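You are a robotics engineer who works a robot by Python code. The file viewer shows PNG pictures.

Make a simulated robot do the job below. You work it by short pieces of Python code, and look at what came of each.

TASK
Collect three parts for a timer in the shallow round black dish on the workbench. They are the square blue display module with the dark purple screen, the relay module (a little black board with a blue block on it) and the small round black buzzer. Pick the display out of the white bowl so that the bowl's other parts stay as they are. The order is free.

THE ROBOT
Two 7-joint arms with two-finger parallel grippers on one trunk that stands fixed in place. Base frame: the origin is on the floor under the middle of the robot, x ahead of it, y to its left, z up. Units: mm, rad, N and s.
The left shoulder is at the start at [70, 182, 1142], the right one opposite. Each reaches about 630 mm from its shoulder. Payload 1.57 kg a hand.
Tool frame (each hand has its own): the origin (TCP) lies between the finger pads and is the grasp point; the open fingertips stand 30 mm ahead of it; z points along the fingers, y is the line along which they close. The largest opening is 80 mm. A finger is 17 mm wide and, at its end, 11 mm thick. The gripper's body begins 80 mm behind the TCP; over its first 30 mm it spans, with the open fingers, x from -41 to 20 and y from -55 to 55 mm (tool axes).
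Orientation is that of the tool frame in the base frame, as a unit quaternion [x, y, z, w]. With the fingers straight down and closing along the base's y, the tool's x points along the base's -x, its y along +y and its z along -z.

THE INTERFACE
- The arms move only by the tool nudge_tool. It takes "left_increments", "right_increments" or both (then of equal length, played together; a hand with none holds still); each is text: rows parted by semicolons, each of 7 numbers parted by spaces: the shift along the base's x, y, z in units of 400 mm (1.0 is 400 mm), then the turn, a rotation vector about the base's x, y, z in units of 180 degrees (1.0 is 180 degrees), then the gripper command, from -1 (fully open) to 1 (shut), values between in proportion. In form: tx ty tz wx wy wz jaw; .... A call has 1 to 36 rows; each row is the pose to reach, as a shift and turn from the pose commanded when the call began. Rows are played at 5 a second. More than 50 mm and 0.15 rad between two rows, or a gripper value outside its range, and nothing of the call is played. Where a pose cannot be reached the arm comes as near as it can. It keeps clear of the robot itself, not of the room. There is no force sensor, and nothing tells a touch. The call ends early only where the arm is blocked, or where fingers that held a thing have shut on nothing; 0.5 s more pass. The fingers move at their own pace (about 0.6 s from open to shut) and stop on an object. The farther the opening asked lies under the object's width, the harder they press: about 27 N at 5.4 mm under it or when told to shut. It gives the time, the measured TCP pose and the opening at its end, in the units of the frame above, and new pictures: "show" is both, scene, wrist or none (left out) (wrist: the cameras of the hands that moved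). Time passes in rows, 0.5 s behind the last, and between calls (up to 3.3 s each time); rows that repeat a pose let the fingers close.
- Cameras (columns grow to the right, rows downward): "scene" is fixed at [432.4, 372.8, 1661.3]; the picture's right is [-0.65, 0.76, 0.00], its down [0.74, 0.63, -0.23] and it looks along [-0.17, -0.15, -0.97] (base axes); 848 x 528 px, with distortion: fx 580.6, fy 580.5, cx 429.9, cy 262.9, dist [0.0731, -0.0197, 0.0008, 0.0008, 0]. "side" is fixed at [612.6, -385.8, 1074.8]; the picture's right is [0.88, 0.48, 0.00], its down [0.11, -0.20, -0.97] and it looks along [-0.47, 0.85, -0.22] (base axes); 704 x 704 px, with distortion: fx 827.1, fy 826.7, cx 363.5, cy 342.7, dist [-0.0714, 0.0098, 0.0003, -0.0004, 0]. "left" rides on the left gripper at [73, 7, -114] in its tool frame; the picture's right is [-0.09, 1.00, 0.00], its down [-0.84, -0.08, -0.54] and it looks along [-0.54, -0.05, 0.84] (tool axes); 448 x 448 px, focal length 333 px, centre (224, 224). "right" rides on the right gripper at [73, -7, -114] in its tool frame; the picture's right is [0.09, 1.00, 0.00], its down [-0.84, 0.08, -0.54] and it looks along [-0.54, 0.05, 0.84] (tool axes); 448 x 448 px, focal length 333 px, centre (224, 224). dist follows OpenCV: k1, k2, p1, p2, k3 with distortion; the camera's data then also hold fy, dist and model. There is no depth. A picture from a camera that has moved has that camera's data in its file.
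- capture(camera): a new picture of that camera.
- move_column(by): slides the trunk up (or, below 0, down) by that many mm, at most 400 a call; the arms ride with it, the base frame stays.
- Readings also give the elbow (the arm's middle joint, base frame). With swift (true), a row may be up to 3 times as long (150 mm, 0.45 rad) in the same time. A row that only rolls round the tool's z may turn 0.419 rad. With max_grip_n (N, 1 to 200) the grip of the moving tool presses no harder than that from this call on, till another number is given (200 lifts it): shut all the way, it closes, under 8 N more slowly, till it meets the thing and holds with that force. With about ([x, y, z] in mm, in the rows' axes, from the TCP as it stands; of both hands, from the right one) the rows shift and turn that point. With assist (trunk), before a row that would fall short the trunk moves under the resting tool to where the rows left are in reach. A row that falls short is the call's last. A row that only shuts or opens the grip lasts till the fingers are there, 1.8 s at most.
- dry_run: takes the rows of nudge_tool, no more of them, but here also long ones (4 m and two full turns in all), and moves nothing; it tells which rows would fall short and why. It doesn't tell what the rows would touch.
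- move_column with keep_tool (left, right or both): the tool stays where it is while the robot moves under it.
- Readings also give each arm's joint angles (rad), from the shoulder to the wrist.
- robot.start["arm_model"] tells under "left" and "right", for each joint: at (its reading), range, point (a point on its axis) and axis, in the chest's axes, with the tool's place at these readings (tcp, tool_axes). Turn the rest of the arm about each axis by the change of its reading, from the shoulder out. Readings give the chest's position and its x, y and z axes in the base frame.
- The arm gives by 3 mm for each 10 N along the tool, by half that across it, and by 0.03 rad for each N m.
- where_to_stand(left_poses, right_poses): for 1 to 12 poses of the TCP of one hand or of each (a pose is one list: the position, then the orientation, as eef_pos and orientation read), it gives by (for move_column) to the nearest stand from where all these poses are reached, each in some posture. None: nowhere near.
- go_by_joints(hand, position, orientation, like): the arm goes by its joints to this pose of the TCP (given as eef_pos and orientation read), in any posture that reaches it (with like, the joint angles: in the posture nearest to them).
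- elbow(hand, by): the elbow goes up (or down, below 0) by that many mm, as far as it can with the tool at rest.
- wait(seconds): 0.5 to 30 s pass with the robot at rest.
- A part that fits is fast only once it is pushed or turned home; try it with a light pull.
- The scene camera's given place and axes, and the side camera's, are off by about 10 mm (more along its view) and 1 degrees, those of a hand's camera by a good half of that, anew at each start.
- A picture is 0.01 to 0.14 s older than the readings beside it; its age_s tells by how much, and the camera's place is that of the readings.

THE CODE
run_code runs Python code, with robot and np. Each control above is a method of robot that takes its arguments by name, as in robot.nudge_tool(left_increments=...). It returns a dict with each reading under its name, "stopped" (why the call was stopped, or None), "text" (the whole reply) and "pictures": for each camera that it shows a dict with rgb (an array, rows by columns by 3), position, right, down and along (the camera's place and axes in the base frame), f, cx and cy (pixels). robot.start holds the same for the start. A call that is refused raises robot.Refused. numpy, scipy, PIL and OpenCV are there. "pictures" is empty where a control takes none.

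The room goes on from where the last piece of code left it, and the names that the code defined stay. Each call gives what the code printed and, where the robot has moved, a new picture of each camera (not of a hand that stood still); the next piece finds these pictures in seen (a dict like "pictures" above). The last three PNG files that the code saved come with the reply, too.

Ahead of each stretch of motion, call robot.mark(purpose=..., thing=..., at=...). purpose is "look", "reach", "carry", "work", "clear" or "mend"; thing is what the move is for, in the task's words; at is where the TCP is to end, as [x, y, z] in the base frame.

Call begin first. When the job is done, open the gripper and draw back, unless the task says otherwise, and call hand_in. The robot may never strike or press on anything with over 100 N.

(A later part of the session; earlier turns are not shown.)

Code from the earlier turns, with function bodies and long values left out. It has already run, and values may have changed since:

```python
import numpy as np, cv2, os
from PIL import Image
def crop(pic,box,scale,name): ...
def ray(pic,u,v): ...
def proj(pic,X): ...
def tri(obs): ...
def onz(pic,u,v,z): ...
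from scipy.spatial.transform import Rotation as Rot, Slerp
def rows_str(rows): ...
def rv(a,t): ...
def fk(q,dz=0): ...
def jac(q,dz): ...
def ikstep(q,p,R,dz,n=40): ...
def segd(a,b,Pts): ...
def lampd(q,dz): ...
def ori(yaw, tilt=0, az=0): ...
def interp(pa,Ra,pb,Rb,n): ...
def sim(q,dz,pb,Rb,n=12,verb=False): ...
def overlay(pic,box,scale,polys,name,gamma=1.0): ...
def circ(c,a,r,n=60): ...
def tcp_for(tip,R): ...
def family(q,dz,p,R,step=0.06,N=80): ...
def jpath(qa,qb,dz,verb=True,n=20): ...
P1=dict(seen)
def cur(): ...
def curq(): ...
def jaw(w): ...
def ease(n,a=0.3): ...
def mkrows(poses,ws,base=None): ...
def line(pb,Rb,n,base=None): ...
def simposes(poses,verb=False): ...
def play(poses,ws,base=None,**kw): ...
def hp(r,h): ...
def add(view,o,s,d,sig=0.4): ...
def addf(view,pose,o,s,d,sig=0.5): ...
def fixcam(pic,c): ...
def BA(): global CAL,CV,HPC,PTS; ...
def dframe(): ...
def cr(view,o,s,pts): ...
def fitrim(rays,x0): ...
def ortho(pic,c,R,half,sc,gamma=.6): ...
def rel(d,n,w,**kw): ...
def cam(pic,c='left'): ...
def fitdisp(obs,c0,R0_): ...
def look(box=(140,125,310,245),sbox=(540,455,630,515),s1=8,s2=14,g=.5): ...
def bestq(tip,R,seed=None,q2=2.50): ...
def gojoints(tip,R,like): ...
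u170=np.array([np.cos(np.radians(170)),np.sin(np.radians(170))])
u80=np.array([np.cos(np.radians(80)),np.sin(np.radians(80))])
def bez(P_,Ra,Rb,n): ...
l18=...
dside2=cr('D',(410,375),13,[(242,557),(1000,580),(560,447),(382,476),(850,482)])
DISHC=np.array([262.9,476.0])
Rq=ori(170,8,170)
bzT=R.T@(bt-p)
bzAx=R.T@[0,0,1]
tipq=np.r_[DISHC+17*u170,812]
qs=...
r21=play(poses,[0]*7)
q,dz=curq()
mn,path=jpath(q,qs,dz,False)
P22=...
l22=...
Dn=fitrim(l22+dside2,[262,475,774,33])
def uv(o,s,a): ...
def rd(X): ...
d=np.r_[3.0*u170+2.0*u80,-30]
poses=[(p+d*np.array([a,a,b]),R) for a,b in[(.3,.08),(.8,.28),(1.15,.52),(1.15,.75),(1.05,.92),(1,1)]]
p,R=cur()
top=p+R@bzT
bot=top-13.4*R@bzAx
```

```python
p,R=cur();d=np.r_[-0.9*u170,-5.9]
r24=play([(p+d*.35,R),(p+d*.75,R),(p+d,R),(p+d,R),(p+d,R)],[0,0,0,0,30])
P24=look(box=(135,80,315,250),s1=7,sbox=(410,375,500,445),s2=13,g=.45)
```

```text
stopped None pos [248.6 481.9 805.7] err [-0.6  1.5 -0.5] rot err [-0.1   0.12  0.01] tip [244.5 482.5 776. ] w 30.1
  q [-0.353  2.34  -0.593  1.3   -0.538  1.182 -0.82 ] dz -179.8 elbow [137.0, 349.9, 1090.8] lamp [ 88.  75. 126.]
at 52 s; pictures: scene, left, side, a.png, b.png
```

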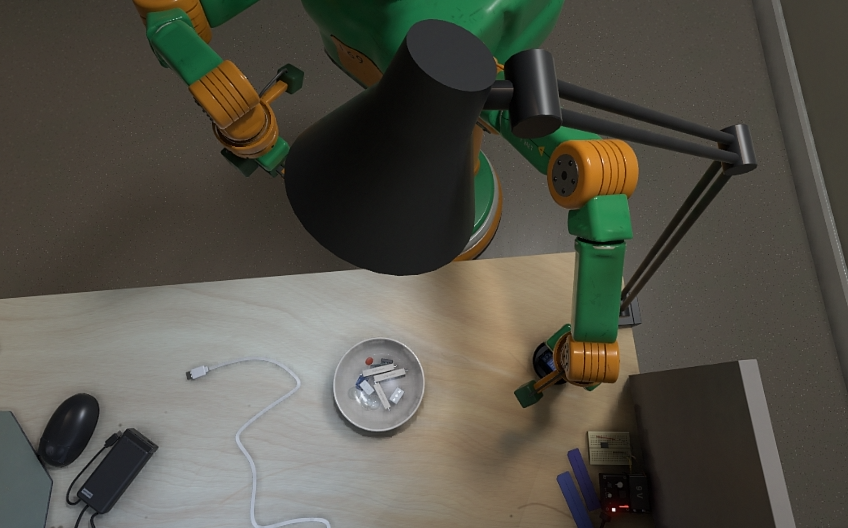

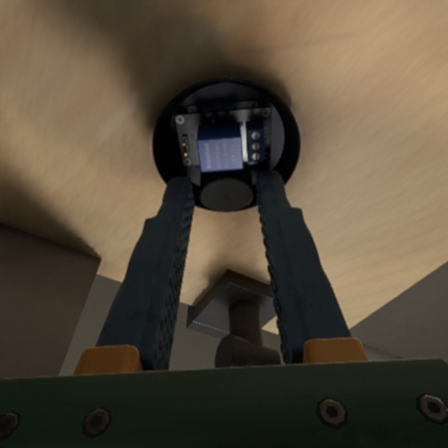

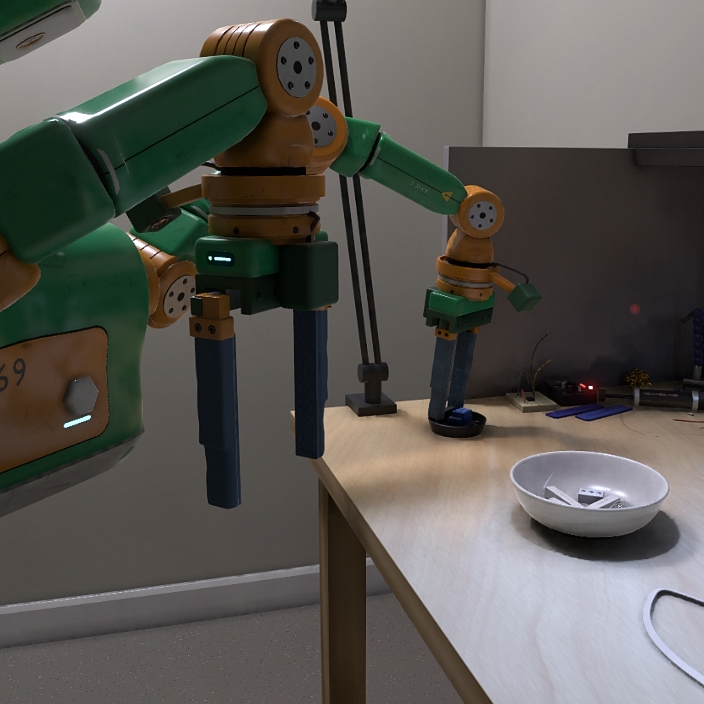

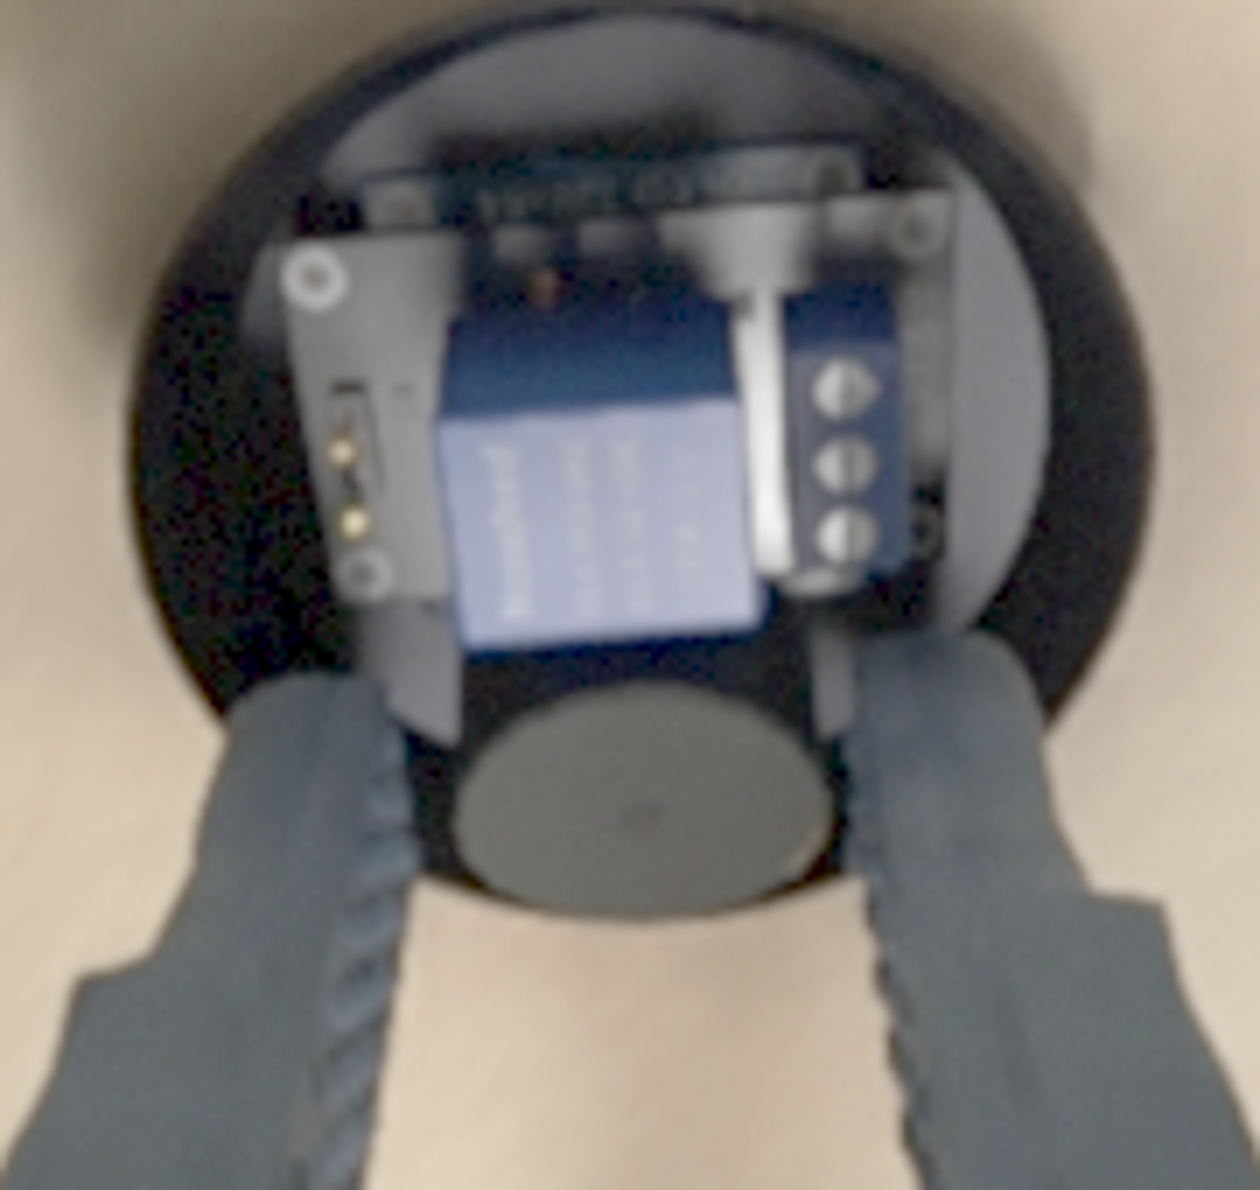

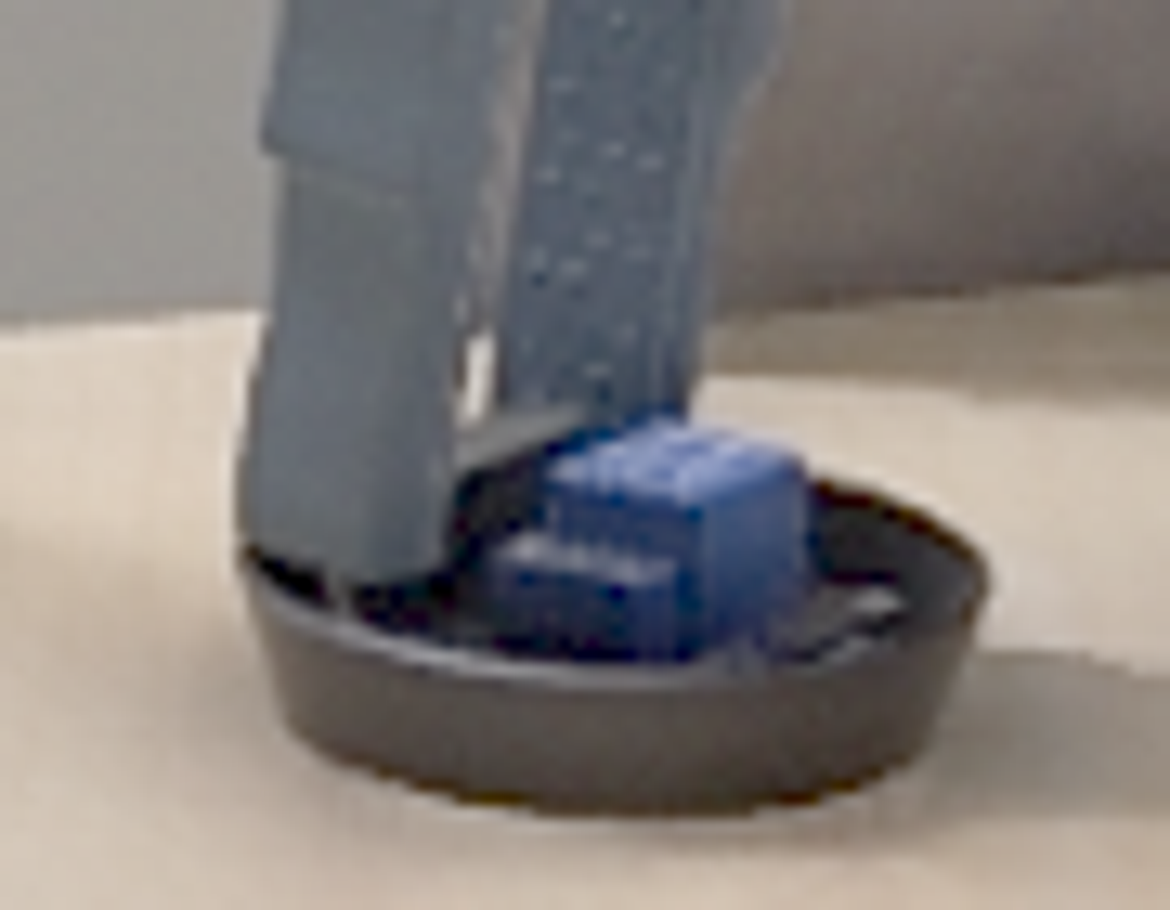

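```python
p,R=cur();pe=np.array([335,425,890.]);Re=ori(150,3,150)
poses=bez([p,p+[3,0,55],pe-[35,-25,5],pe],R,Re,11)
poses=[(pp,Rot.from_rotvec(Rot.from_matrix(Re@R.T).as_rotvec()*s**2).as_matrix()@R) for (pp,_),s in zip(poses,ease(11))]
q,dz=curq();mn=999
for pp,RR in poses:
    q,ep,er=ikstep(q,pp,RR,dz);mn=min(mn,lampd(q,dz).min());print(pp.round(),round(ep,1),lampd(q,dz))
if mn>65:
    robot.mark(purpose='clear',thing='buzzer',at=[335,425,890])
    r25=play(poses,[30,30,32,40,50,60,70,80,80,80,80])
    P25={c:robot.capture(camera=c)['pictures'][c] for c in('scene','side')}
    overlay(P25['scene'],(525,332,585,392),16,[],'a.png',0.5)
    overlay(P25['side'],(410,385,500,445),13,[],'b.png',0.5)
    a=np.asarray(P1['scene']['rgb'])[332:438,326:432];b=np.asarray(P25['scene']['rgb'])[332:438,326:432]
    Image.fromarray(np.hstack([a,b]).astype(np.uint8)).resize((1484,742),Image.BICUBIC).save('c.png')
```

```text
[249. 482. 810.] 0.0 [ 88.  75. 126.]
[251. 481. 822.] 0.0 [ 90.  76. 128.]
[256. 478. 836.] 0.0 [ 93.  79. 134.]
[264. 473. 850.] 0.0 [ 95.  85. 142.]
[274. 467. 862.] 0.0 [ 98.  92. 152.]
[286. 459. 871.] 0.0 [102. 100. 163.]
[299. 450. 879.] 0.0 [106. 109. 175.]
[312. 441. 884.] 0.0 [110. 118. 188.]
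[324. 433. 888.] 0.0 [113. 125. 199.]
[332. 427. 890.] 0.0 [116. 130. 207.]
[335. 425. 890.] 0.0 [116. 132. 210.]
stopped None pos [335.2 423.8 891. ] err [ 0.2 -1.2  1. ] rot err [0.22 0.26 0.09] tip [333.7 424.7 861.1] w 79.8
  q [-0.438  2.37   0.003  1.061 -0.73   1.552 -0.864] dz -180.0 elbow [155.0, 333.2, 1095.3] lamp [100. 114. 209.]
at 54 s; pictures: scene, left, side, a.png, b.png, c.png
```

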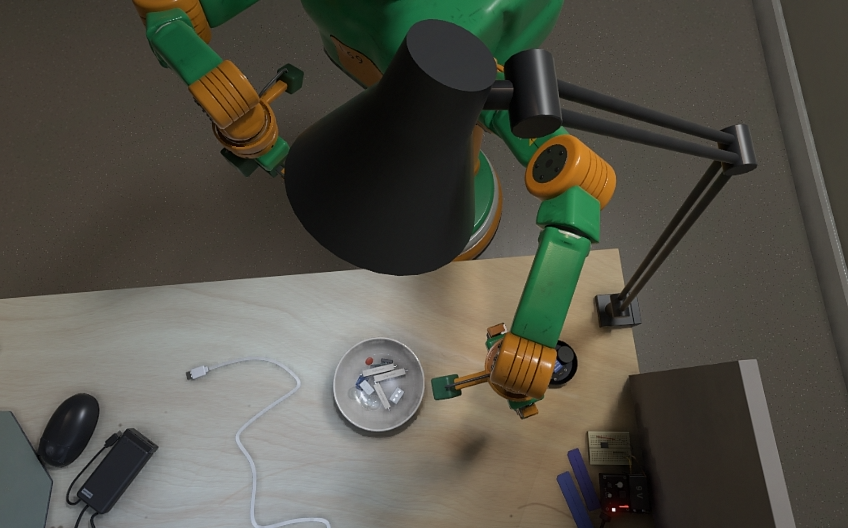

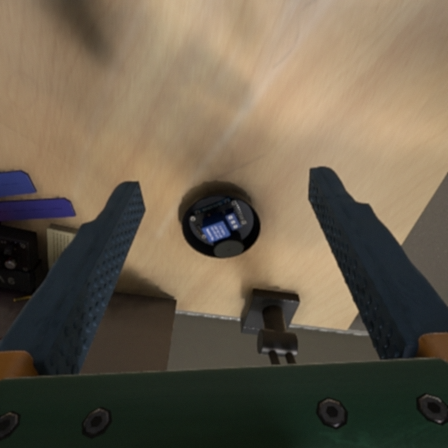

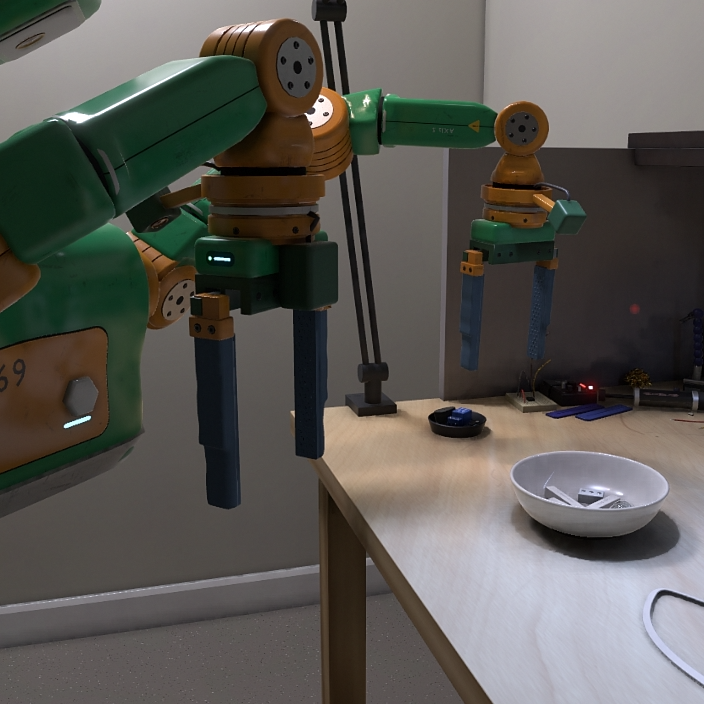

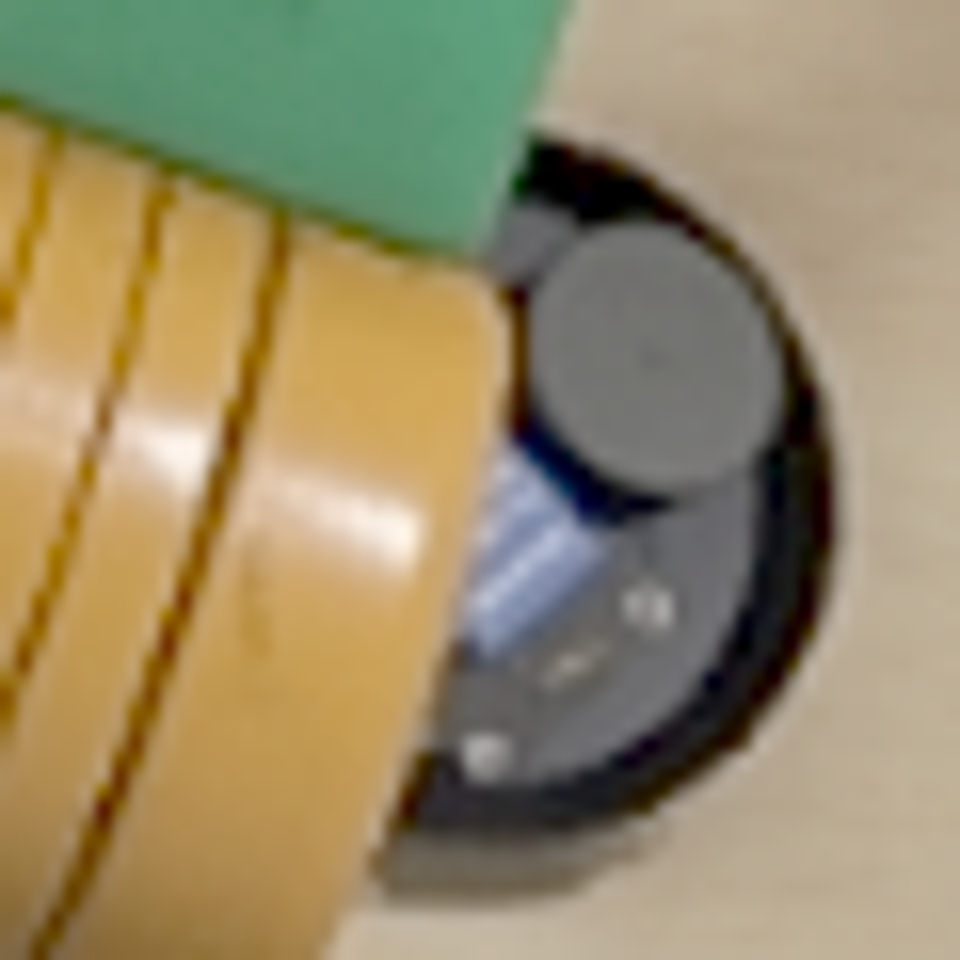

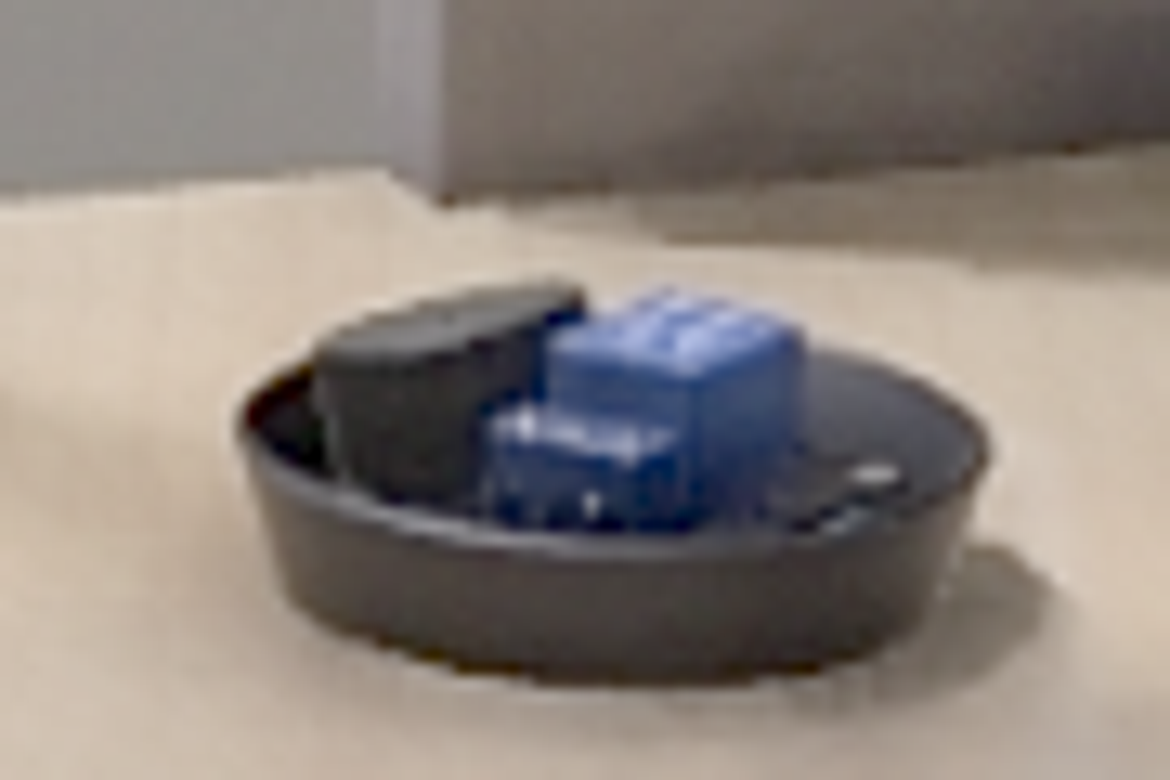

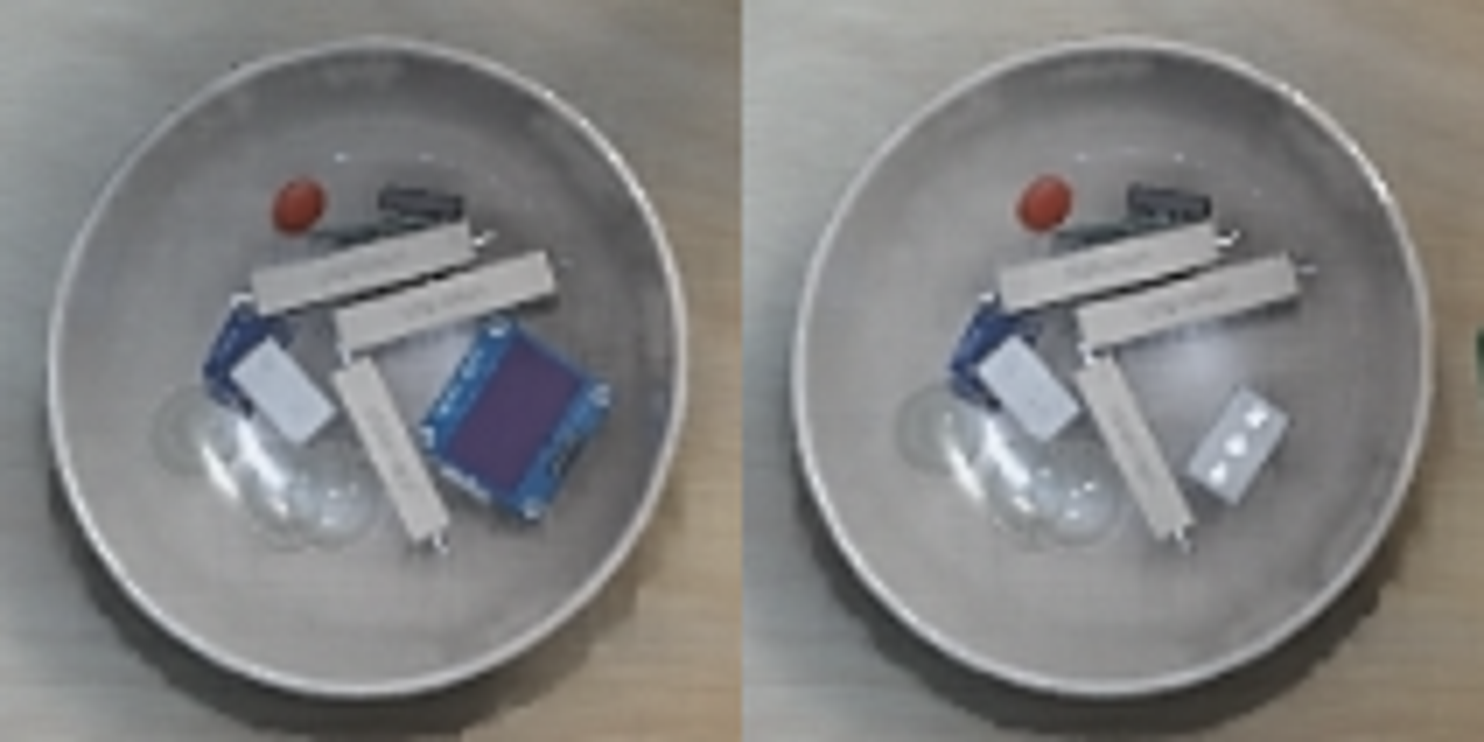

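Request:
hand_in()

```text
Handed in.
```

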